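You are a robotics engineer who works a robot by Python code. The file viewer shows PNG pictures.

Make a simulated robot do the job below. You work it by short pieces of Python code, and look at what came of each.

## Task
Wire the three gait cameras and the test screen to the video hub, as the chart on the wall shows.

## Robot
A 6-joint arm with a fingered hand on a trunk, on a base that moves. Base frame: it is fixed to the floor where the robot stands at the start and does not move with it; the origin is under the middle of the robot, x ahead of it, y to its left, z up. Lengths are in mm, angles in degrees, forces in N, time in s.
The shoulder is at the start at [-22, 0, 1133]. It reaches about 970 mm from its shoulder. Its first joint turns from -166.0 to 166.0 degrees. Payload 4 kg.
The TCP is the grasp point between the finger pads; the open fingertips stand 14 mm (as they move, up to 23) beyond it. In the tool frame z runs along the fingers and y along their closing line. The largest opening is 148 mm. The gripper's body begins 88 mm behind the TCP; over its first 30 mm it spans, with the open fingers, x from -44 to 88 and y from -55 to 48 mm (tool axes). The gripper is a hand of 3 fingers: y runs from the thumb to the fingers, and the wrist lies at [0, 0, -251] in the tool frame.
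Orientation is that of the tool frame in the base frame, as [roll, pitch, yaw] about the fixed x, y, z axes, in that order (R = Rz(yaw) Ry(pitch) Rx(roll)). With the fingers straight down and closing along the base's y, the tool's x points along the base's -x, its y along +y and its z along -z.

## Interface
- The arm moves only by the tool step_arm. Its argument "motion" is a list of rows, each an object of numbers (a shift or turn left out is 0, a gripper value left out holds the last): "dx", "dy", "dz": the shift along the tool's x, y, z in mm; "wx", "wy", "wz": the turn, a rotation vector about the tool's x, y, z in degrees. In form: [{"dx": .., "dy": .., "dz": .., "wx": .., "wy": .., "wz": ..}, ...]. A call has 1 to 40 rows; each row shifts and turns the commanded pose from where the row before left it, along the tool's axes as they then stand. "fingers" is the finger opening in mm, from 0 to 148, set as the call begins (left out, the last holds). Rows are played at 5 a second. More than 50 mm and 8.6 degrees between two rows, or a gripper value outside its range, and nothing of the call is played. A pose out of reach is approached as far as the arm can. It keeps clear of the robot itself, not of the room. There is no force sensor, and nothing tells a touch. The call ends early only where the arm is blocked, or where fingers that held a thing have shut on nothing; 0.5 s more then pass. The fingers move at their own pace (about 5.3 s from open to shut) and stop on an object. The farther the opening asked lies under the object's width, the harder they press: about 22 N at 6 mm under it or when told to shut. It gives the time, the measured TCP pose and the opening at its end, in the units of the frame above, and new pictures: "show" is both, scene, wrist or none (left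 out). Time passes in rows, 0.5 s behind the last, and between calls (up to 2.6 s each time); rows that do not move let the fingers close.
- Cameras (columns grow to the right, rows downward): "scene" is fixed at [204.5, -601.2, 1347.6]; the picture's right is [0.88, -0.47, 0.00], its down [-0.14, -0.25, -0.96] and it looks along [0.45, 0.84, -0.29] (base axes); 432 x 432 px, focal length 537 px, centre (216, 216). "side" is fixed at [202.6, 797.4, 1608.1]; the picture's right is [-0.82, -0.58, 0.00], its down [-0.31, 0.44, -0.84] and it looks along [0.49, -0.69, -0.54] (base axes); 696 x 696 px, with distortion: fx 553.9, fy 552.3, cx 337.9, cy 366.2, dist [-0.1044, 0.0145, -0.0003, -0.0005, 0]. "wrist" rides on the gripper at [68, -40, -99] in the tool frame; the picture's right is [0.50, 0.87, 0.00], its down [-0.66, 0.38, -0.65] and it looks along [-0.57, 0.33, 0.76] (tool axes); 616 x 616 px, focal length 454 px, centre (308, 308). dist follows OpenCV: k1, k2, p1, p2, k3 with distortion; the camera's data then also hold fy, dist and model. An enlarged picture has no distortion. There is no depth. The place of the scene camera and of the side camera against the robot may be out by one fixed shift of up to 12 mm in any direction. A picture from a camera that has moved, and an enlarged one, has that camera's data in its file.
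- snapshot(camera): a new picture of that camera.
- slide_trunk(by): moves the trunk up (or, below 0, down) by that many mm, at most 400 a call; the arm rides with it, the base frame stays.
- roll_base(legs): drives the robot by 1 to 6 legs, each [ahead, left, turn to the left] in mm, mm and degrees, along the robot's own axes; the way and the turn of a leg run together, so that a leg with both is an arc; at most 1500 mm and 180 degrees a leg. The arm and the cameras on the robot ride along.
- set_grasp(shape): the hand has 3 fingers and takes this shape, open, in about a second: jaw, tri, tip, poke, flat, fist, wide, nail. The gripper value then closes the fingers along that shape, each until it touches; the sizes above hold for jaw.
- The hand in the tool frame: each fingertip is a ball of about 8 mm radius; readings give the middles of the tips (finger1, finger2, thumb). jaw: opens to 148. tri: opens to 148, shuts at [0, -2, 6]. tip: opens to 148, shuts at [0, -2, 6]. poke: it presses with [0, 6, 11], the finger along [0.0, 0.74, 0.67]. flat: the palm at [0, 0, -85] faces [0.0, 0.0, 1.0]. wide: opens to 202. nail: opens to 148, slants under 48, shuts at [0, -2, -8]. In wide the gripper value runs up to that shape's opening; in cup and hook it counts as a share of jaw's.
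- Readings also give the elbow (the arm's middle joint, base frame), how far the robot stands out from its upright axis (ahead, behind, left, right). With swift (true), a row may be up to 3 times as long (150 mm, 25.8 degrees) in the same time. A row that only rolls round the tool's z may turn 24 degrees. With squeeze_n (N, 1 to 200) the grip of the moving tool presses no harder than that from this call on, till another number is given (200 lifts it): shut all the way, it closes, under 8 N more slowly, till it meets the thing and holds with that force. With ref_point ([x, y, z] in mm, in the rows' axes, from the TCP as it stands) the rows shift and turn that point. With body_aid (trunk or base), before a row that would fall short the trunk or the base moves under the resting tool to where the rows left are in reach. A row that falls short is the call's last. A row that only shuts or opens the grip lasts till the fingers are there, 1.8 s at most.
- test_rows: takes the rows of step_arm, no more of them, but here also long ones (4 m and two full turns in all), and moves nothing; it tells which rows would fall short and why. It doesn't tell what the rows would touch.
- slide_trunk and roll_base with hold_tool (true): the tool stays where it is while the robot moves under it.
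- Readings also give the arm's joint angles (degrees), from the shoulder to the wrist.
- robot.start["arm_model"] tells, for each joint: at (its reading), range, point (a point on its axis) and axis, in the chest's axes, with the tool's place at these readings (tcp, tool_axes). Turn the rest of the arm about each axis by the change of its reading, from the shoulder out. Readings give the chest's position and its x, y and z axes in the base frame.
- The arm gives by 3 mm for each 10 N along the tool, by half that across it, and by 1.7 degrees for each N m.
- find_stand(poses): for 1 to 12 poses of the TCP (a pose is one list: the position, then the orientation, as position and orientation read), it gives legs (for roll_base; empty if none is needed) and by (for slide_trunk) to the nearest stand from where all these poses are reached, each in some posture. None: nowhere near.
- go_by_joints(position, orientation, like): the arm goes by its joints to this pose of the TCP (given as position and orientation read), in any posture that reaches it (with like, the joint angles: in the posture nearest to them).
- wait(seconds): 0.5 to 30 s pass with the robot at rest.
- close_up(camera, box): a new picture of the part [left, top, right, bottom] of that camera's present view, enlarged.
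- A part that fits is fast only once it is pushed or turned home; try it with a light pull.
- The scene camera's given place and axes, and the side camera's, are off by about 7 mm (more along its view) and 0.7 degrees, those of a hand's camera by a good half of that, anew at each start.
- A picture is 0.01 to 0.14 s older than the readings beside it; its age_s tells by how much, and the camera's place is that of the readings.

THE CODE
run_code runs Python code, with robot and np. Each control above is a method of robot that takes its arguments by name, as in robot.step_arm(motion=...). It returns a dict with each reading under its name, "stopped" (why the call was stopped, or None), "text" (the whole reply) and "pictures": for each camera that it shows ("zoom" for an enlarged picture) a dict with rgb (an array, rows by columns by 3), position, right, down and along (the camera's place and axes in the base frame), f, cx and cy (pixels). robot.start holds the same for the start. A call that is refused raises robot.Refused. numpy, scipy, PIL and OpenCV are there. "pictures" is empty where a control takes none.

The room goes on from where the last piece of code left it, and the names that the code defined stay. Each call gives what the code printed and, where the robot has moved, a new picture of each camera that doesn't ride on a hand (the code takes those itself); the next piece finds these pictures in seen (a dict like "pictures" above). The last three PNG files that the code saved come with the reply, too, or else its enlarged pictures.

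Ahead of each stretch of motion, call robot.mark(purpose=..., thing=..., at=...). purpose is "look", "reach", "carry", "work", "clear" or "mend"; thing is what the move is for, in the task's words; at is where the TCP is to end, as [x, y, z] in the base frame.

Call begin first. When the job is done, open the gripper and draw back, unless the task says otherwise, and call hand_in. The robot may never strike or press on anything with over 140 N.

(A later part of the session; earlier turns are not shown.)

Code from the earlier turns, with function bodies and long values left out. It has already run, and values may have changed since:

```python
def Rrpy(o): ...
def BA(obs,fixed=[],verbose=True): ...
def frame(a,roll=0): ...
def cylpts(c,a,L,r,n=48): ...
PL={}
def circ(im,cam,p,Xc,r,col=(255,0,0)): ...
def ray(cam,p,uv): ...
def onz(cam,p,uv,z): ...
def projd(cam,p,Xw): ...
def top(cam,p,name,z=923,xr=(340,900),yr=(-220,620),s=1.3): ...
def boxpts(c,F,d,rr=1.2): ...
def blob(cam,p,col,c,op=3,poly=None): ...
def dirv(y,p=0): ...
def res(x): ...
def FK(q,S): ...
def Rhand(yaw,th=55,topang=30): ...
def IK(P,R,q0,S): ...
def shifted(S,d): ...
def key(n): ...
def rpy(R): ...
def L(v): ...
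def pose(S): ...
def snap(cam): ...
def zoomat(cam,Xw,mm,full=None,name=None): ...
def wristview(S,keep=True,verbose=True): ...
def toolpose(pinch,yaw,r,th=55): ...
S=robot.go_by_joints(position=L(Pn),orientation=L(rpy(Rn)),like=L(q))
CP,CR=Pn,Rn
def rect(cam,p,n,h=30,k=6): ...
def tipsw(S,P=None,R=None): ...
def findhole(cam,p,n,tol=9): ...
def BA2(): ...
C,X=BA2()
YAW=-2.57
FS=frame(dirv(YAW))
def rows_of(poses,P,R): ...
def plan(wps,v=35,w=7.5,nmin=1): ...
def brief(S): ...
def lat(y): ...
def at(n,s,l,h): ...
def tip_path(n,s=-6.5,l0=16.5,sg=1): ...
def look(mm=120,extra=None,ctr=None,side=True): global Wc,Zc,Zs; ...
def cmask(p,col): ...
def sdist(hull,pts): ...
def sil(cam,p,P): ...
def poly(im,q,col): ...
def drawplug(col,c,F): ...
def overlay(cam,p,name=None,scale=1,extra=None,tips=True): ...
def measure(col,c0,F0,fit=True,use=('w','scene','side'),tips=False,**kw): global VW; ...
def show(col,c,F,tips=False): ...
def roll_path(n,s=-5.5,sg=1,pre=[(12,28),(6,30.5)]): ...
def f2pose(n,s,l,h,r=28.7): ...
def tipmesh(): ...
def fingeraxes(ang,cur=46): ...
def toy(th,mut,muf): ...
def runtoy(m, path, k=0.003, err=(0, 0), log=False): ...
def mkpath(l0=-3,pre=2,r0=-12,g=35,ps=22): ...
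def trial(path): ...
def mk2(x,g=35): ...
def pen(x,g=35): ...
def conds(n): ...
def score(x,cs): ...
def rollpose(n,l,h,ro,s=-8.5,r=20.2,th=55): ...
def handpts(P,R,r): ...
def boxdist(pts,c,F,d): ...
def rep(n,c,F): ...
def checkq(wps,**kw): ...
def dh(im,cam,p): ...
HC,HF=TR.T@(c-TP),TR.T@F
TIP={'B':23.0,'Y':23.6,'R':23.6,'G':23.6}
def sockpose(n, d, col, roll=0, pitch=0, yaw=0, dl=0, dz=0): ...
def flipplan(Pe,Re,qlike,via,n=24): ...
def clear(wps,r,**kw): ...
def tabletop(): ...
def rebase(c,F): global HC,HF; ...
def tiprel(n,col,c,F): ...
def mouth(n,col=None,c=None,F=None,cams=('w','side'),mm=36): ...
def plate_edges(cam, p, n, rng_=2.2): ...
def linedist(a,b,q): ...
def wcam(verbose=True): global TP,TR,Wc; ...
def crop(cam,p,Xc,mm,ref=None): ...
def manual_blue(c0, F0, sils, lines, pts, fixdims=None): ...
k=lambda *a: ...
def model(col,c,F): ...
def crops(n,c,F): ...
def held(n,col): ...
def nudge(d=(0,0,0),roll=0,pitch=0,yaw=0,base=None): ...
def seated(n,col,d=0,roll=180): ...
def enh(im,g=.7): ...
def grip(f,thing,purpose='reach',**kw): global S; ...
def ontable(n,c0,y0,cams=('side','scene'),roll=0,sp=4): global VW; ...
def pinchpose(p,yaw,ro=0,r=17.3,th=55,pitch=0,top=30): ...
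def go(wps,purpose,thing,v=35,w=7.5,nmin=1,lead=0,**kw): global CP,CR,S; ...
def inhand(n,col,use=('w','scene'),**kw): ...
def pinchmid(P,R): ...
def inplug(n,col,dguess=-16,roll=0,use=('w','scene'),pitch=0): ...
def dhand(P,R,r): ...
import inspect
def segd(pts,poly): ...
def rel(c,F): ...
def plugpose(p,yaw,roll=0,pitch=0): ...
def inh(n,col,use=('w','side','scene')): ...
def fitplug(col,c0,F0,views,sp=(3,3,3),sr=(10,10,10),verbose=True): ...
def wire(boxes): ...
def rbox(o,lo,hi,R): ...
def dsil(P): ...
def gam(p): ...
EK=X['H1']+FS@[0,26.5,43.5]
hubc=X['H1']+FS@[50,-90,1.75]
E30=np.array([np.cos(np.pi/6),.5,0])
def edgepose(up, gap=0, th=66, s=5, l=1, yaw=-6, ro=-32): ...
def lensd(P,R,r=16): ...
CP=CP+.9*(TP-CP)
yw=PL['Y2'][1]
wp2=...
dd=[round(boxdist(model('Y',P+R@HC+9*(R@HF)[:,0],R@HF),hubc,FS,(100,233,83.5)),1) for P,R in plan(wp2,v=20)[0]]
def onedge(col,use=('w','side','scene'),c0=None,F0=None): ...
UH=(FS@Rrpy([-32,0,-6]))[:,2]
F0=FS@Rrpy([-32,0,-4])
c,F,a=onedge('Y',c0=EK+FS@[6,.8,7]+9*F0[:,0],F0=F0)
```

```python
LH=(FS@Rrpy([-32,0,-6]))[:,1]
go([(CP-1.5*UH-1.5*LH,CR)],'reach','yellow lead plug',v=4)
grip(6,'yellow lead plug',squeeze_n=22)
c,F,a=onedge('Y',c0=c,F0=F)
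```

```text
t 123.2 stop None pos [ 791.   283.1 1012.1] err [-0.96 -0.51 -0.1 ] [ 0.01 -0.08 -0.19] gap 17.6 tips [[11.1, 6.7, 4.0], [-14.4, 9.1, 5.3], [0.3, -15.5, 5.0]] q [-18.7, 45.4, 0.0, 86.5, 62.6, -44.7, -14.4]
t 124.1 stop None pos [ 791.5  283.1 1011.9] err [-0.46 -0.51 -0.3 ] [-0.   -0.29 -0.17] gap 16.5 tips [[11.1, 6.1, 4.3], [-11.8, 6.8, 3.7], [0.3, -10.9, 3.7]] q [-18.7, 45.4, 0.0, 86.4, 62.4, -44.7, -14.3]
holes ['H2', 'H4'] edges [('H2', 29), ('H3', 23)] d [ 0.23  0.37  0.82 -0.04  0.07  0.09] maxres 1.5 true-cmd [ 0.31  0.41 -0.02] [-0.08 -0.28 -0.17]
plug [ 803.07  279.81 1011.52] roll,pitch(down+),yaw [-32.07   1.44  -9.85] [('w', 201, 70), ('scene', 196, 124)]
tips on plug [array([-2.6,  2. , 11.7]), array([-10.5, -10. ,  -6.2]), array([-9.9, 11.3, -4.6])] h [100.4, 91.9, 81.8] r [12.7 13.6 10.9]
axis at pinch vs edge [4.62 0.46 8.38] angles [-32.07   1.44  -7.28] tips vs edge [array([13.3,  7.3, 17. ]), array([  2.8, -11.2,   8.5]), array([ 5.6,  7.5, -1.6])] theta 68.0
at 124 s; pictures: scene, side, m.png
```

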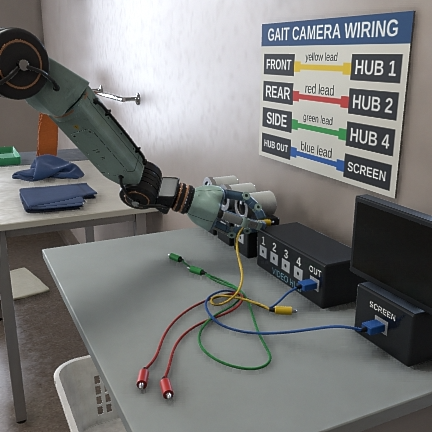

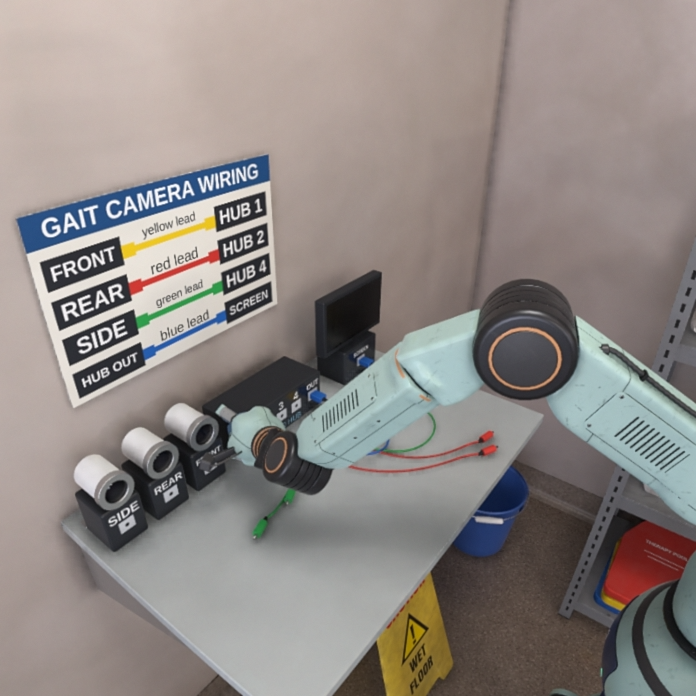

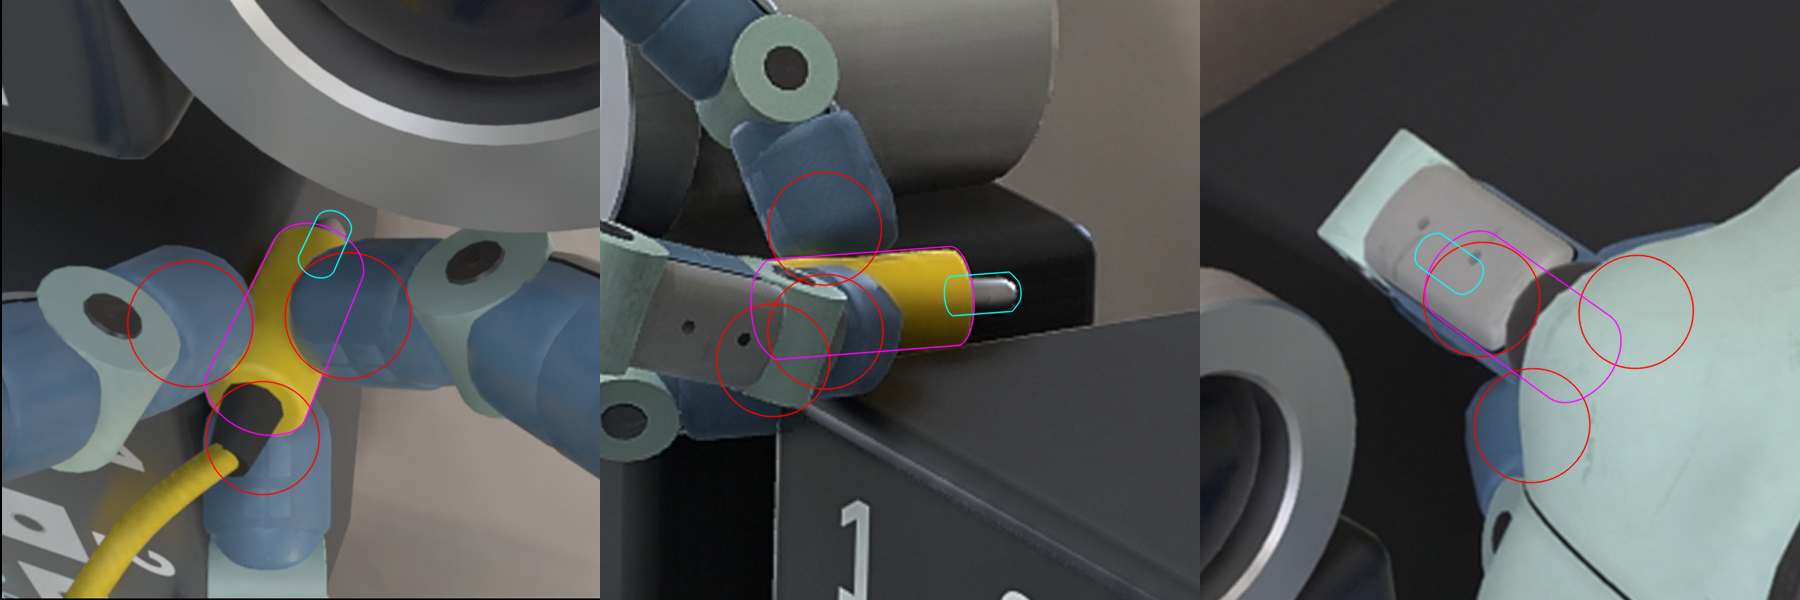

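```python
def handframe(F): # plug frame whose roll follows the hand
    x=F[:,0];y=np.cross(CR@E30,x);y/=np.linalg.norm(y);return np.array([x,y,np.cross(x,y)]).T
def plugclear(wp,col,**kw):
    o=plan(wp,**kw)[0]
    print('plug-hub',[float(round(boxdist(np.r_[model(col,P+R@HC+9*(R@HF)[:,0],R@HF),model(col,P+R@HC,R@HF)],hubc,FS,(100,233,83.5)),1)) for P,R in o])
    print('finger-hub',[float(round(boxdist(handpts(P,R,15),hubc,FS,(100,233,83.5)),1)) for P,R in o],'lens',min(lensd(P,R) for P,R in o))
rebase(c,handframe(F))
wp=[(CP+6*UH+FS@[-5,0,0],CR),plugpose(EK+FS@[-32,-2,8],YAW-4,-22),plugpose(X['H1']+FS@[-35,5,10],YAW,-4),sockpose('H1',-5,'Y')]
checkq(wp,v=14);plugclear(wp,'Y',v=14)
go(wp,'carry','yellow lead plug',v=14)
c,F=inh('H1','Y')
```

```text
n 10 q end [ -9.  42. 105.  16. -43.  51.] min [-19.  38.  87.  16. -45. -15.] max [ -9.  45. 106.  63. -43.  51.] min|J6| 43.0
plug-hub [3.0, 5.5, 4.7, 4.3, 9.2, 10.7, 11.6, 11.6, 7.2, 5.4]
finger-hub [9.9, 11.4, 20.9, 34.2, 37.5, 35.2, 35.3, 35.3, 30.9, 29.0] lens 17.8
t 126.5 stop None pos [748.3 257.2 960.8] err [ 1.19 -0.78 -0.41] [-0.15 -0.26  0.13] gap 16.3 tips [[11.1, 6.1, 4.3], [-11.2, 7.4, 3.6], [0.3, -10.9, 3.7]] q [-9.1, 42.1, 0.0, 105.0, 15.9, -43.1, 51.3]
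holes ['H1', 'H3', 'H4'] edges [('H1', 20), ('H2', 14), ('H3', 28), ('H4', 25), ('OUT', 7)] d [ 0.26  0.45  0.5  -0.01  0.11  0.04] maxres 1.4 true-cmd [ 0.55 -0.55 -0.16] [-0.35 -0.26  0.  ]
plug [758.9  255.73 958.7 ] roll,pitch(down+),yaw [0.07 2.64 0.52] [('w', 203, 64), ('scene', 221, 92), ('side', 248, 88)]
tip in socket frame [-4.79  0.9  -2.28] centre [-28.33  -0.37  -1.2 ] angles [0.07 2.64 3.09]
[array([-3.1,  1.7, 12.4]), array([-10.5, -10.3,  -5. ]), array([-9.1, 11.3, -4.3])]
at 127 s; pictures: scene, side, m.png, t.png
```

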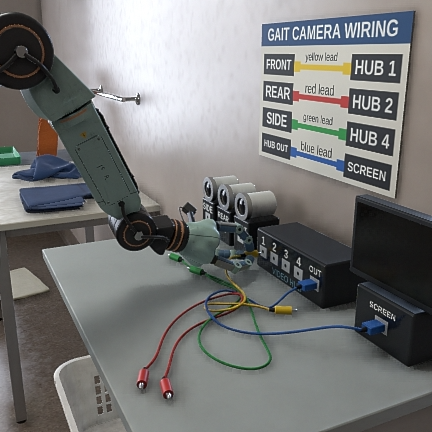

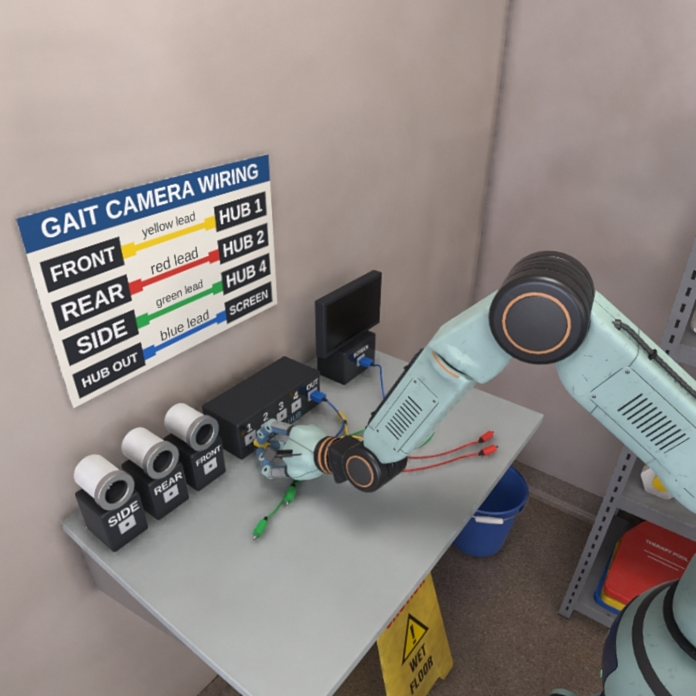

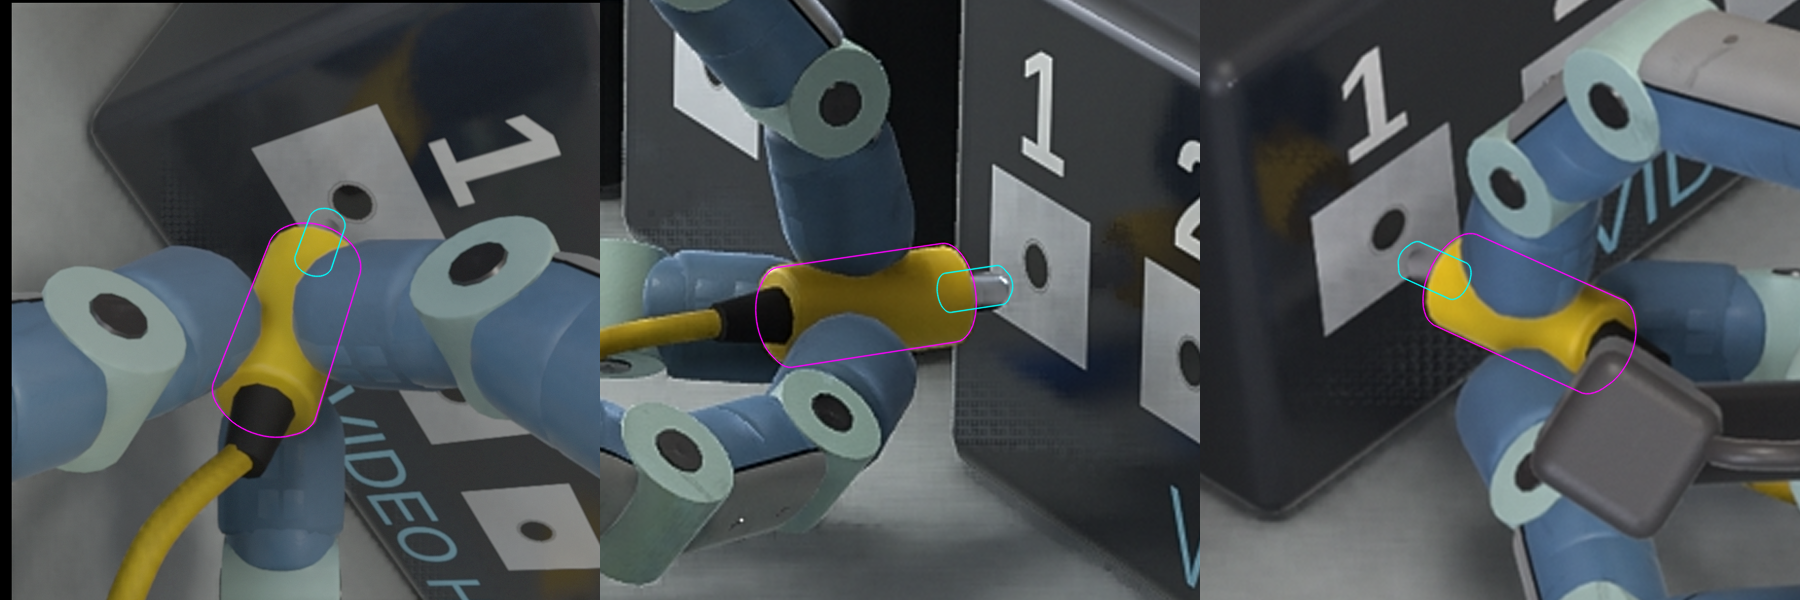

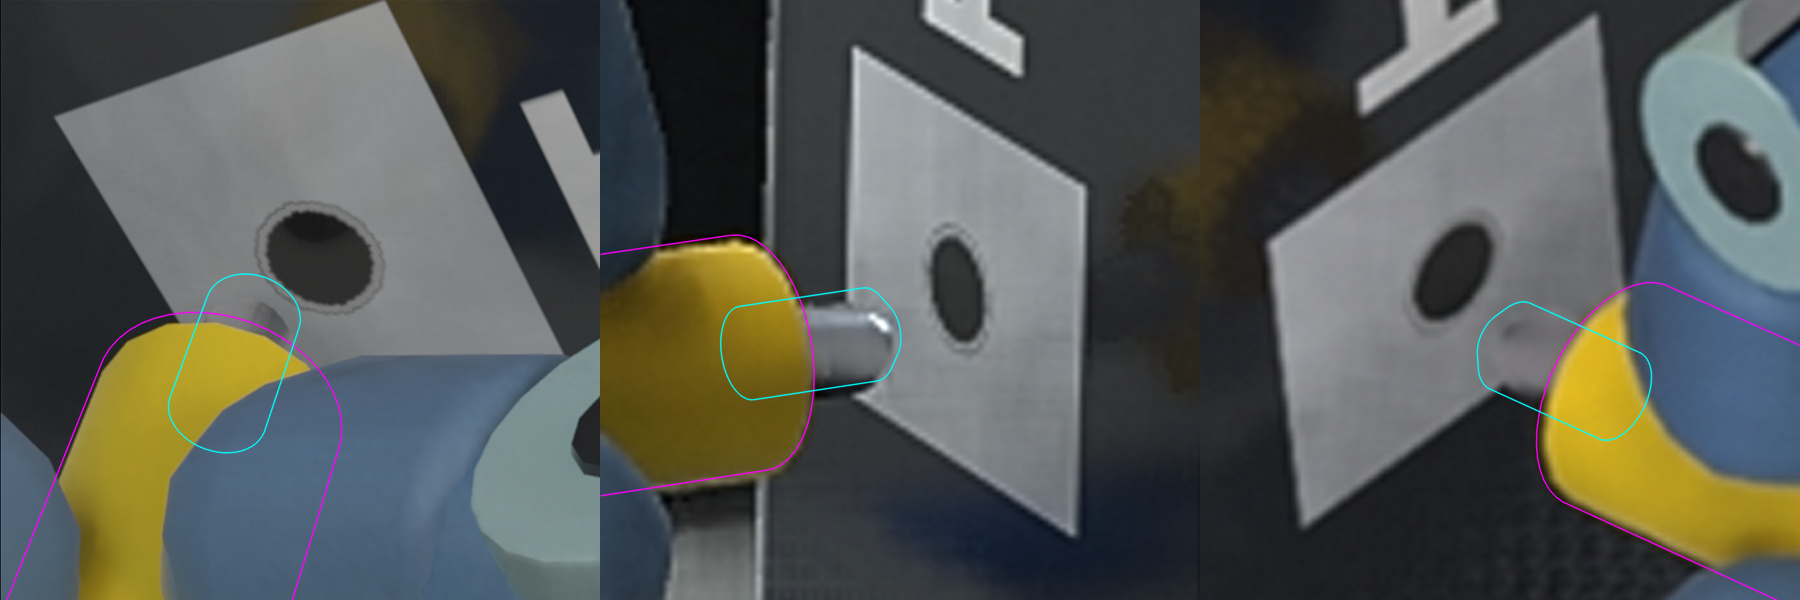

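```python
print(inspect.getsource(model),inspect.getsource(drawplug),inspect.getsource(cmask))
c,F=inh('H1','Y',use=('scene','side'))
```

```text
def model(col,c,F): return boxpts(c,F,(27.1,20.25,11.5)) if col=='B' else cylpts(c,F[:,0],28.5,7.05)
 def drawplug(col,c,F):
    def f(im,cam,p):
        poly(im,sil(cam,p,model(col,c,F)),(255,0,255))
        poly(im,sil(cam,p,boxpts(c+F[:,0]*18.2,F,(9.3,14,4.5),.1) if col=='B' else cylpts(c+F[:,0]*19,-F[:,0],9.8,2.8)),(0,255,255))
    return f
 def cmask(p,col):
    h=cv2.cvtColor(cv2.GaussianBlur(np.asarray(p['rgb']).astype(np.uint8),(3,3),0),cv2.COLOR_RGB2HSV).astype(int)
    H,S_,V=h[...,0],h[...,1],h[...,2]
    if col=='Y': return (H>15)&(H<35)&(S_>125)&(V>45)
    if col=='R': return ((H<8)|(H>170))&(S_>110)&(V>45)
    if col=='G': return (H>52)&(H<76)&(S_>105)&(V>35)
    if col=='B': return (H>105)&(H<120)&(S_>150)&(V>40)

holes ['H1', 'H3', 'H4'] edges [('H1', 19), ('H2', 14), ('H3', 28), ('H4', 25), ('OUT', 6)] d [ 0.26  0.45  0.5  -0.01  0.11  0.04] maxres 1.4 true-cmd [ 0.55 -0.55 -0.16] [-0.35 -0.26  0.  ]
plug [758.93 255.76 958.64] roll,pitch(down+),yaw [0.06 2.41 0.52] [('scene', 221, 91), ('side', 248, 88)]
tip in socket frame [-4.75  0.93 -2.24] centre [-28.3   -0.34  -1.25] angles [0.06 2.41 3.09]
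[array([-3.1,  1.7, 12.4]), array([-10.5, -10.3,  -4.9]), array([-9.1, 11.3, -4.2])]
at 127 s; pictures: m.png, t.png
```

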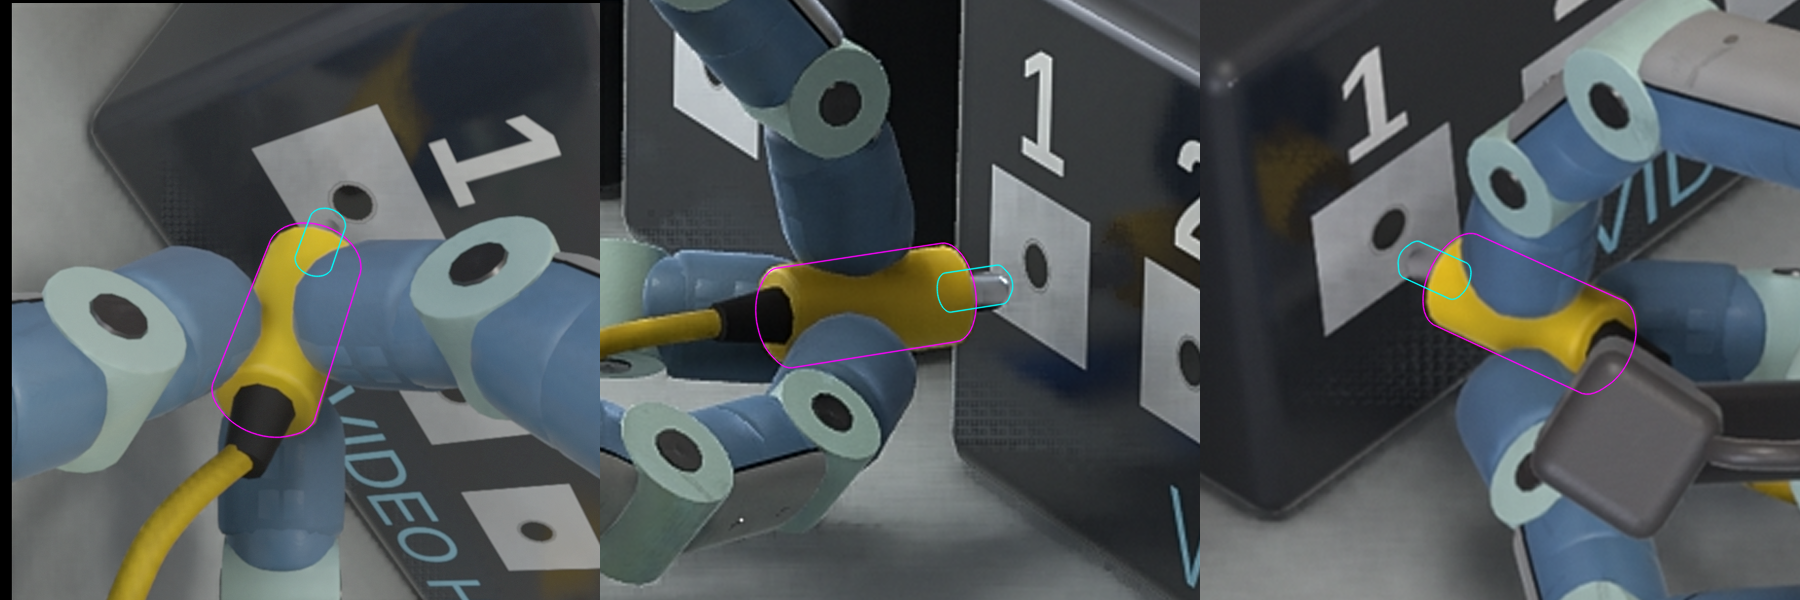

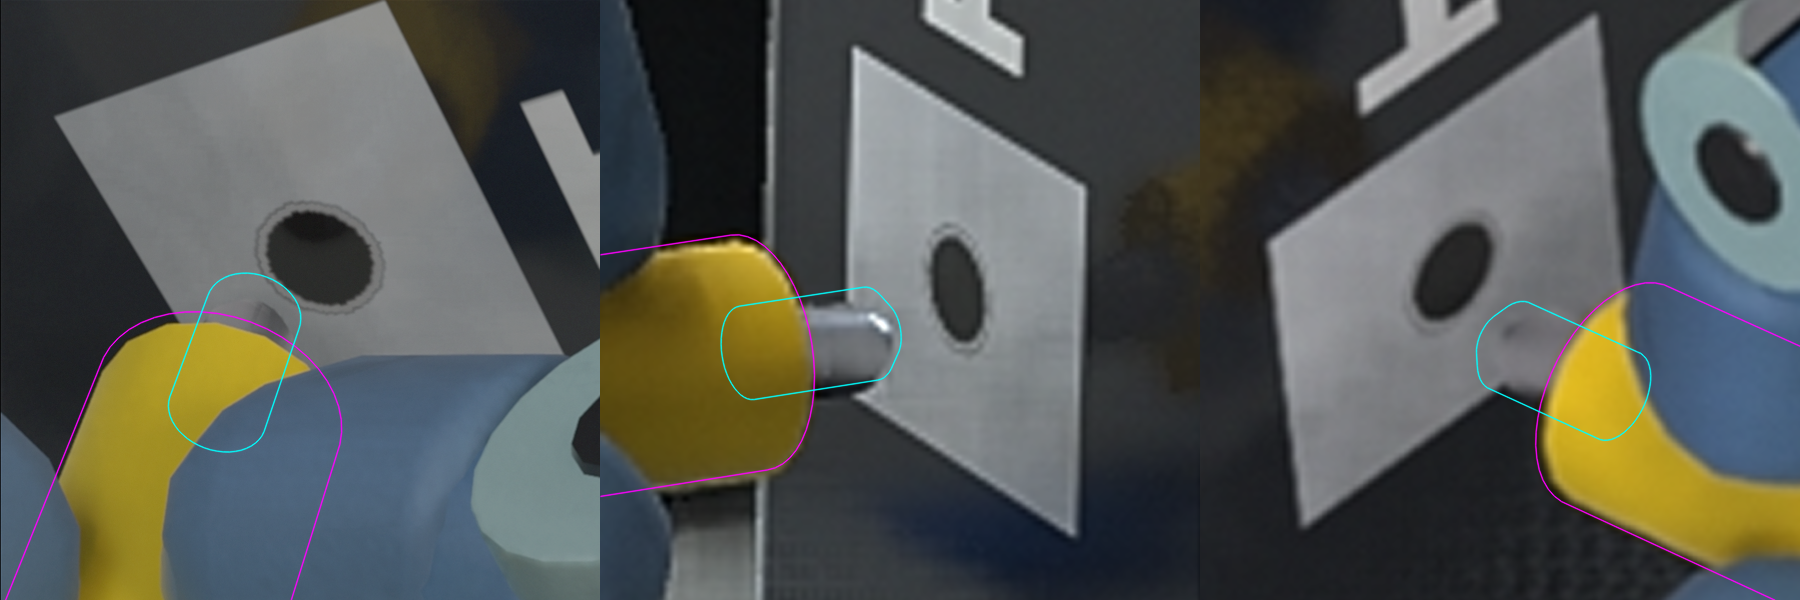

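```python
def rev(c,F,prof,n=20):
    t=np.linspace(0,2*np.pi,n,endpoint=False);G=frame(F[:,0]);ring=np.outer(np.cos(t),G[:,1])+np.outer(np.sin(t),G[:,2])
    return np.concatenate([c+s*F[:,0]+r*ring for s,r in prof])
MOD=[28.,6.95,1.5]
def model(col,c,F):
    if col=='B': return boxpts(c,F,(27.1,20.25,11.5))
    Ln,R,e=MOD;return rev(c,F,[(sg*(Ln/2-e+e*np.sin(a)),R-e+e*np.cos(a)) for sg in(-1,1) for a in(0,np.pi/4,np.pi/2)])
def drawplug(col,c,F):
    def f(im,cam,p):
        poly(im,sil(cam,p,model(col,c,F)),(255,0,255))
        poly(im,sil(cam,p,boxpts(c+F[:,0]*18.2,F,(9.3,14,4.5),.1) if col=='B' else rev(c,F,[(14,2.8)]+[(TIP[col]-2.2+2.2*np.sin(a),.6+2.2*np.cos(a)) for a in(0,.5,1,1.57)])),(0,255,255))
    return f
for k_ in 'YRG': TIP[k_]=23.3
for m in([28.5,7.05,1.5],[28,7,1],[28,7,1.5],[28,6.9,1],[27.6,6.9,1],[28,6.8,1.2]):
    MOD=m;print(m,end=' ');c1,F1=fitplug('Y',c,F,VW,sp=(2,2,2),sr=(.3,10,10));tiprel('H1','Y',c1,F1)
```

```text
[28.5, 7.05, 1.5] plug [759.54 255.61 958.64] roll,pitch(down+),yaw [0.1  2.63 1.42] [('w', 203, 80), ('scene', 221, 98), ('side', 248, 97)]
tip in socket frame [-4.46  1.16 -2.33] centre [-27.68  -0.46  -1.26] angles [0.1  2.63 3.99]
[28, 7, 1] plug [759.54 255.63 958.64] roll,pitch(down+),yaw [0.11 2.76 1.41] [('w', 203, 80), ('scene', 221, 97), ('side', 248, 98)]
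tip in socket frame [-4.47  1.17 -2.38] centre [-27.69  -0.44  -1.26] angles [0.11 2.76 3.98]
[28, 7, 1.5] plug [759.71 255.56 958.67] roll,pitch(down+),yaw [0.14 3.01 2.1 ] [('w', 203, 70), ('scene', 221, 87), ('side', 248, 87)]
tip in socket frame [-4.33  1.39 -2.45] centre [-27.52  -0.51  -1.22] angles [0.14 3.01 4.67]
[28, 6.9, 1] plug [759.56 255.65 958.65] roll,pitch(down+),yaw [0.13 3.12 1.77] [('w', 203, 82), ('scene', 221, 96), ('side', 248, 100)]
tip in socket frame [-4.46  1.34 -2.51] centre [-27.66  -0.42  -1.24] angles [0.13 3.12 4.34]
[27.6, 6.9, 1] plug [759.69 255.61 958.66] roll,pitch(down+),yaw [0.14 3.18 2.08] [('w', 203, 70), ('scene', 221, 91), ('side', 248, 93)]
tip in socket frame [-4.35  1.43 -2.53] centre [-27.53  -0.45  -1.23] angles [0.14 3.18 4.65]
[28, 6.8, 1.2] plug [759.69 255.64 958.69] roll,pitch(down+),yaw [0.17 3.67 2.41] [('w', 203, 70), ('scene', 221, 84), ('side', 248, 93)]
tip in socket frame [-4.37  1.59 -2.7 ] centre [-27.53  -0.42  -1.21] angles [0.17 3.67 4.98]
at 127 s; pictures: none, as the robot has not moved
```

```python
MOD=[28.3,6.95,1.1]
c,F=fitplug('Y',c,F,VW,sp=(2,2,2),sr=(.3,10,10));rebase(c,handframe(F));E0=TP-CP
def load(): print('arm deflection (socket frame)',(TP-CP-E0)@FS,'plug moved in hand',(c-(TP-E0)-CR@HC)@FS)
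go([sockpose('H1',-2,'Y',pitch=1,yaw=1),sockpose('H1',2.5,'Y',pitch=1,yaw=1)],'work','yellow lead plug',v=2.5,w=3)
c,F=inh('H1','Y');load()
```

```text
plug [759.52 255.65 958.65] roll,pitch(down+),yaw [0.11 2.94 1.5 ] [('w', 203, 79), ('scene', 221, 99), ('side', 248, 97)]
t 127.6 stop None pos [752.8 258.  962.8] err [-1.28 -0.4   0.44] [-0.2   0.01  0.01] gap 16.3 tips [[10.3, 6.0, 3.6], [-12.2, 8.3, 4.2], [0.3, -10.9, 3.7]] q [-10.8, 43.5, 0.0, 103.2, 22.6, -45.6, 46.6]
holes ['H3', 'H4'] edges [('H1', 17), ('H2', 16), ('H3', 28), ('H4', 23), ('OUT', 10)] d [-0.06 -0.81  0.4  -0.03  0.05  0.06] maxres 1.4 true-cmd [-0.72  0.47  0.32] [-0.21 -0.07  0.07]
plug [765.34 256.2  960.37] roll,pitch(down+),yaw [ 0.01  0.71 -0.7 ] [('w', 208, 80), ('scene', 219, 100), ('side', 268, 110)]
tip in socket frame [1.37 1.15 0.18] centre [-21.92   0.39   0.47] angles [0.01 0.71 1.87]
[array([-4.7,  2.2, 12.2]), array([-11.3, -11.1,  -4.9]), array([-9.5, 11.8, -4.2])]
arm deflection (socket frame) [-1.32  0.96  0.49] plug moved in hand [ 0.19 -0.17 -0.42]
at 128 s; pictures: scene, side, m.png, t.png
```

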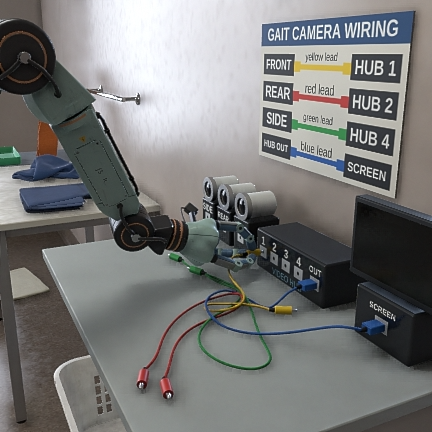

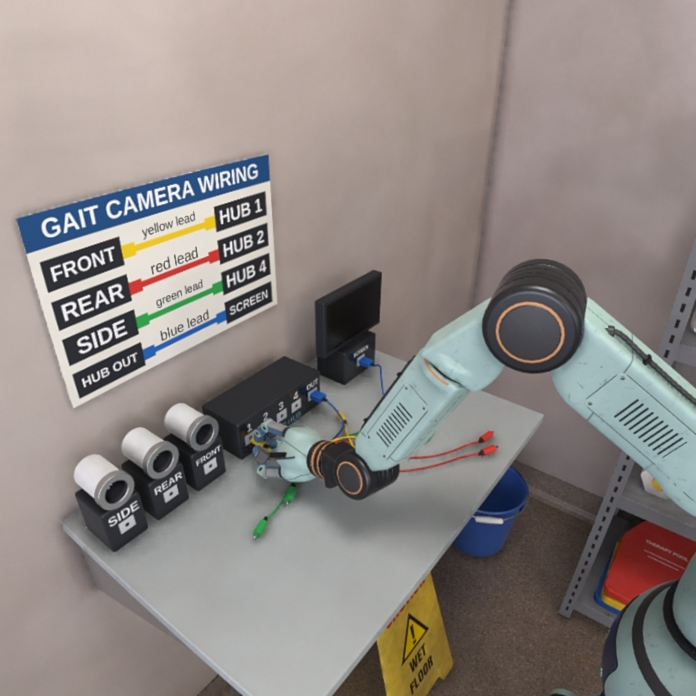

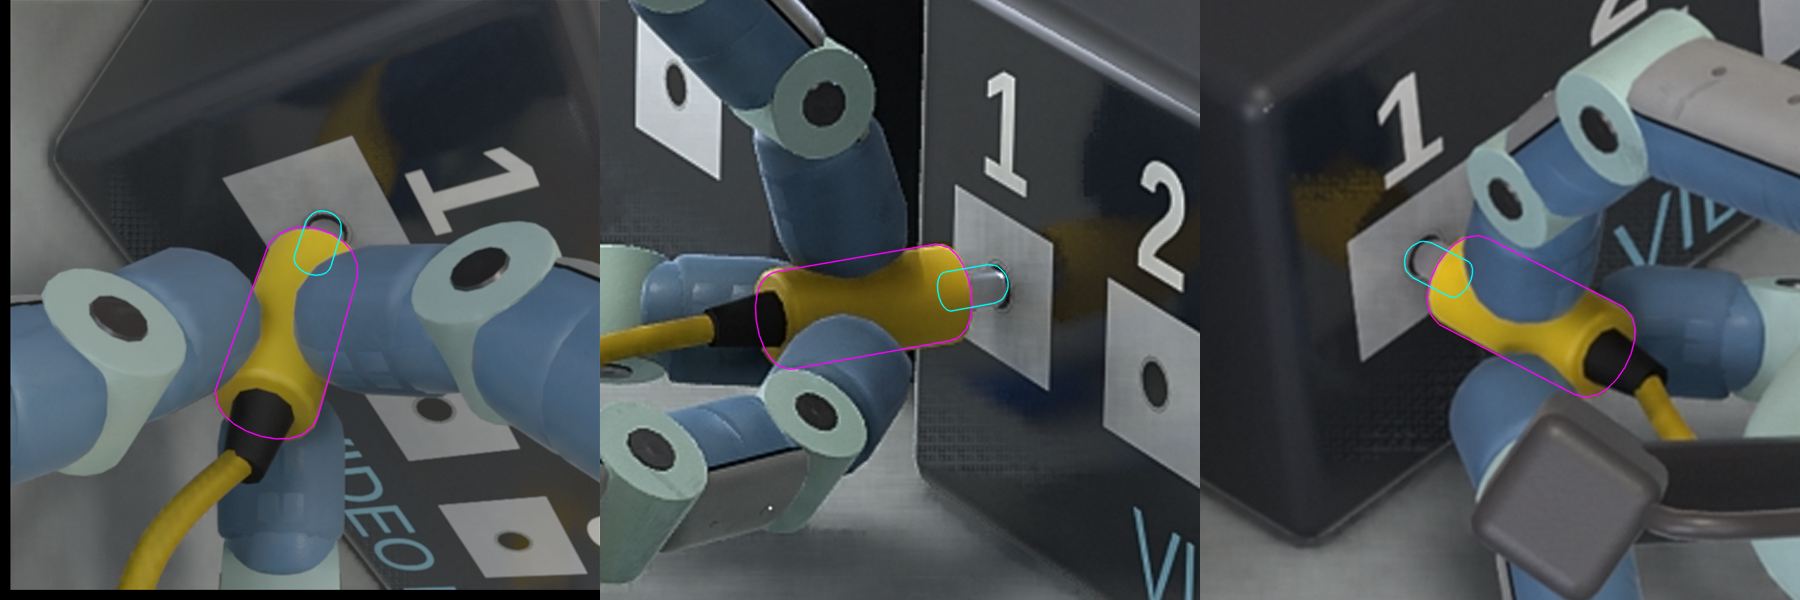

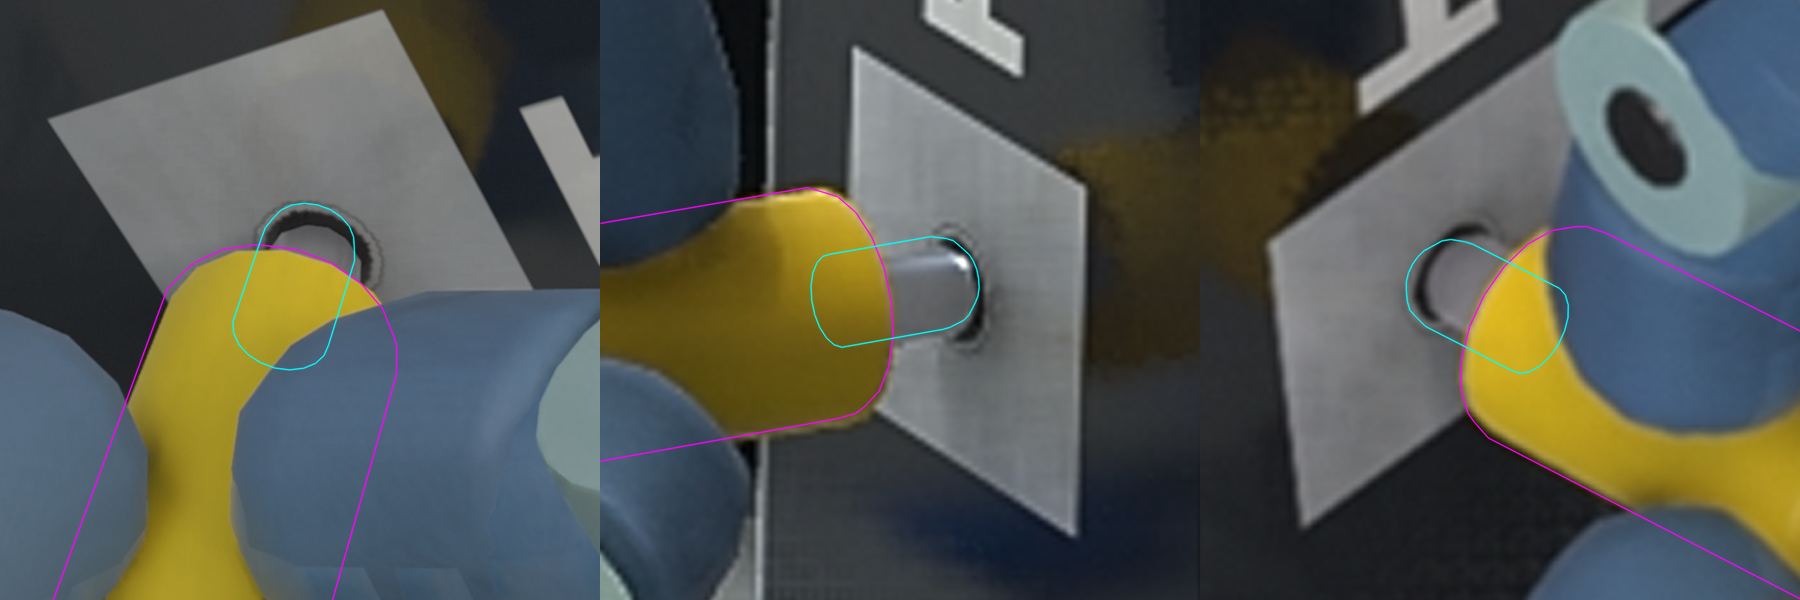

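```python
go([nudge((3,-.4,0)),nudge((12,-.4,-.8))],'work','yellow lead plug',v=2.5)
def ins(n,col,d=7,use=('w','scene','side')):
    c,F=measure(col,X[n]+(d-TIP[col])*FS[:,0],FS,use=use,sp=(4,1.5,1.5),sr=(.3,6,6));tiprel(n,col,c,F);rel(c,F);mouth(n,cams=('w','scene','side'));return c,F
c,F=ins('H1','Y');load()
```

```text
t 129.2 stop None pos [761.4 256.7 963.3] err [-4.65 -0.76  1.74] [-0.3  -0.14  0.07] gap 17.0 tips [[10.7, 5.9, 3.7], [-10.5, 6.9, 4.3], [0.3, -10.9, 3.7]] q [-10.5, 44.3, 0.0, 101.2, 22.6, -44.4, 46.2]
holes ['H2', 'H3', 'H4'] edges [('H1', 11), ('H2', 26), ('H3', 32), ('H4', 22), ('OUT', 12)] d [ 0.13  0.08 -0.48 -0.12  0.12  0.03] maxres 2.1 true-cmd [-3.72  0.5   1.34] [-0.29 -0.2   0.03]
plug [773.08 255.57 960.59] roll,pitch(down+),yaw [ 0.01  1.43 -1.77] [('w', 203, 80), ('scene', 219, 97), ('side', 318, 103)]
tip in socket frame [9.14 0.43 0.11] centre [-14.15   0.11   0.69] angles [0.01 1.43 0.8 ]
tips on plug [array([-3.5,  2.1, 12.5]), array([-9.3, -9.5, -4.4]), array([-8.4, 11.3, -4.3])] h [53.1, 36.5, 36.5] r [12.2 12.6 10.9]
arm deflection (socket frame) [-4.32  0.85  1.5 ] plug moved in hand [-1.04  0.06 -0.42]
at 129 s; pictures: scene, side, m.png, t.png
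```

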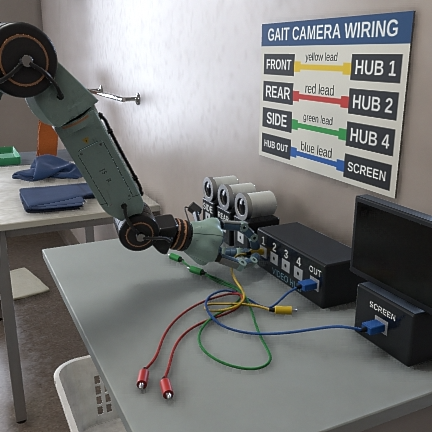

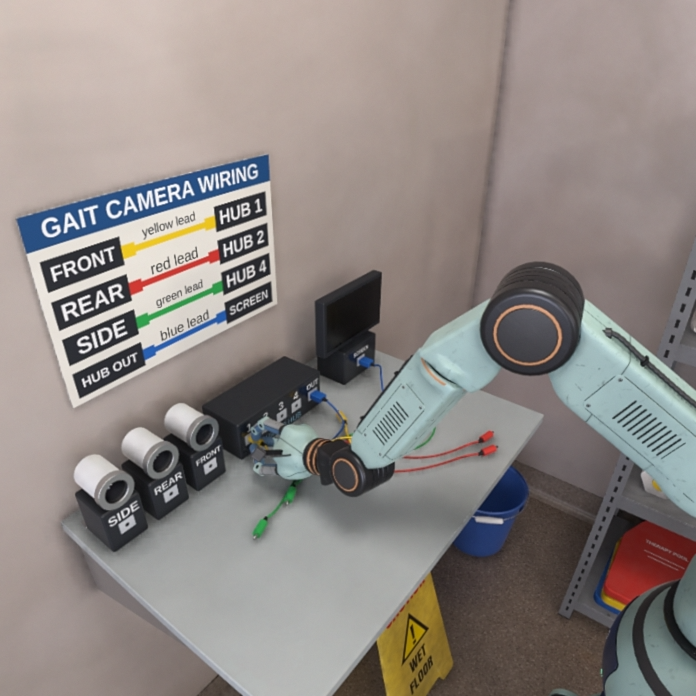

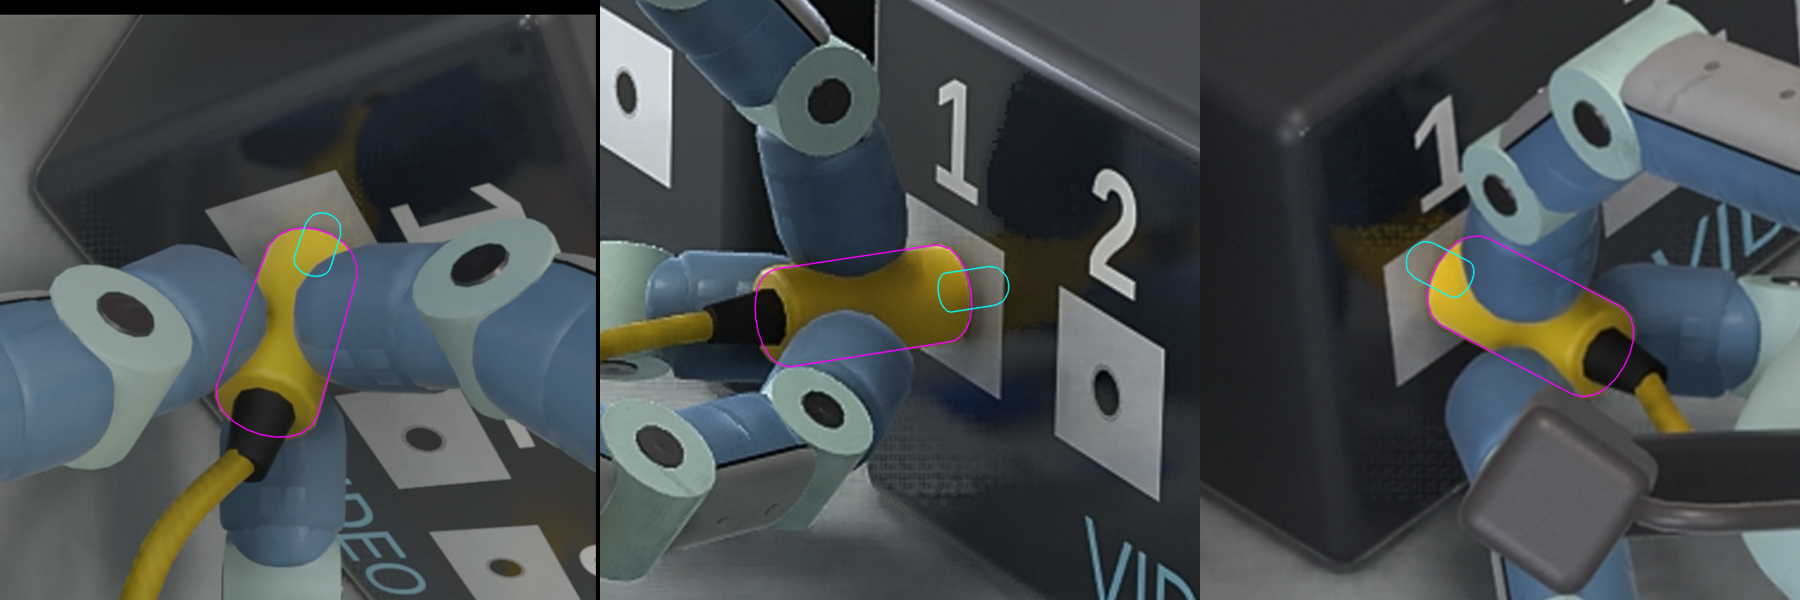

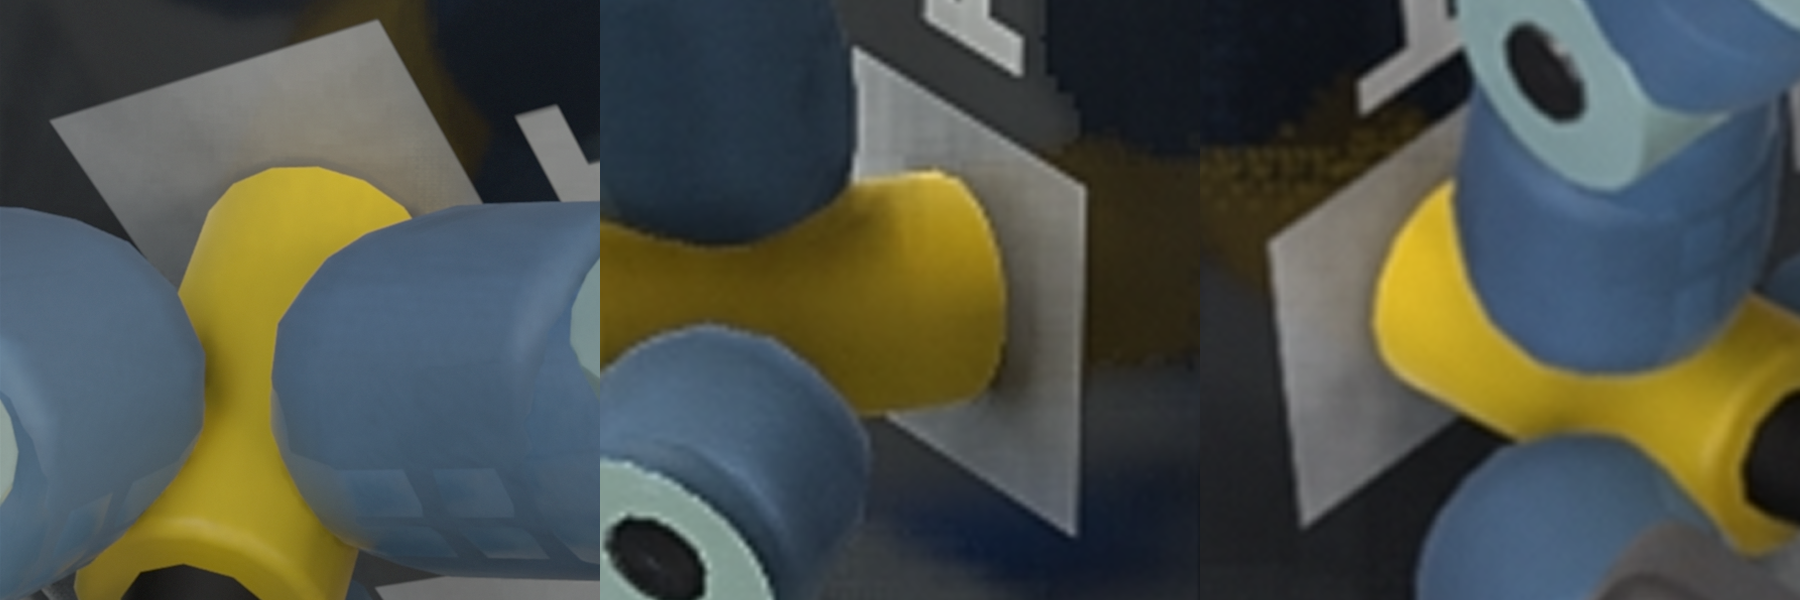

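```python
go([nudge((1.5,0,-.3)),nudge((-6.3,0,.8))],'work','yellow lead plug',v=3)
c,F=ins('H1','Y',9);load()
tabletop()
p=zoomat('scene',np.array([690,110,935.]),260);overlay('scene',p,'a.png',2.2,None,False);
```

```text
t 130.4 stop None pos [761.2 256.8 962.8] err [ 1.44 -0.94  0.44] [-0.22 -0.2   0.07] gap 16.2 tips [[10.7, 5.9, 3.7], [-10.5, 7.4, 4.2], [0.3, -10.9, 3.7]] q [-10.6, 44.2, 0.0, 101.6, 22.6, -44.9, 46.3]
holes ['H2', 'H3', 'H4'] edges [('H1', 11), ('H2', 24), ('H3', 32), ('H4', 22), ('OUT', 12)] d [ 0.16 -0.04 -0.47 -0.11  0.09  0.01] maxres 2.2 true-cmd [2.35 0.37 0.14] [-0.26 -0.29 -0.  ]
plug [773.77 255.58 960.28] roll,pitch(down+),yaw [ 0.01  0.67 -1.66] [('w', 206, 82), ('scene', 216, 97), ('side', 266, 103)]
tip in socket frame [9.83 0.52 0.11] centre [-13.47   0.15   0.38] angles [0.01 0.67 0.91]
tips on plug [array([-4.2,  2.2, 12.4]), array([-10.3,  -9.8,  -4.1]), array([-9.4, 11.5, -4.3])] h [52.7, 36.3, 36.1] r [12.2 12.8 10.9]
arm deflection (socket frame) [1.75 1.   0.3 ] plug moved in hand [-0.13 -0.05 -0.32]
at 130 s; pictures: scene, side, m.png, t.png, a.png
```

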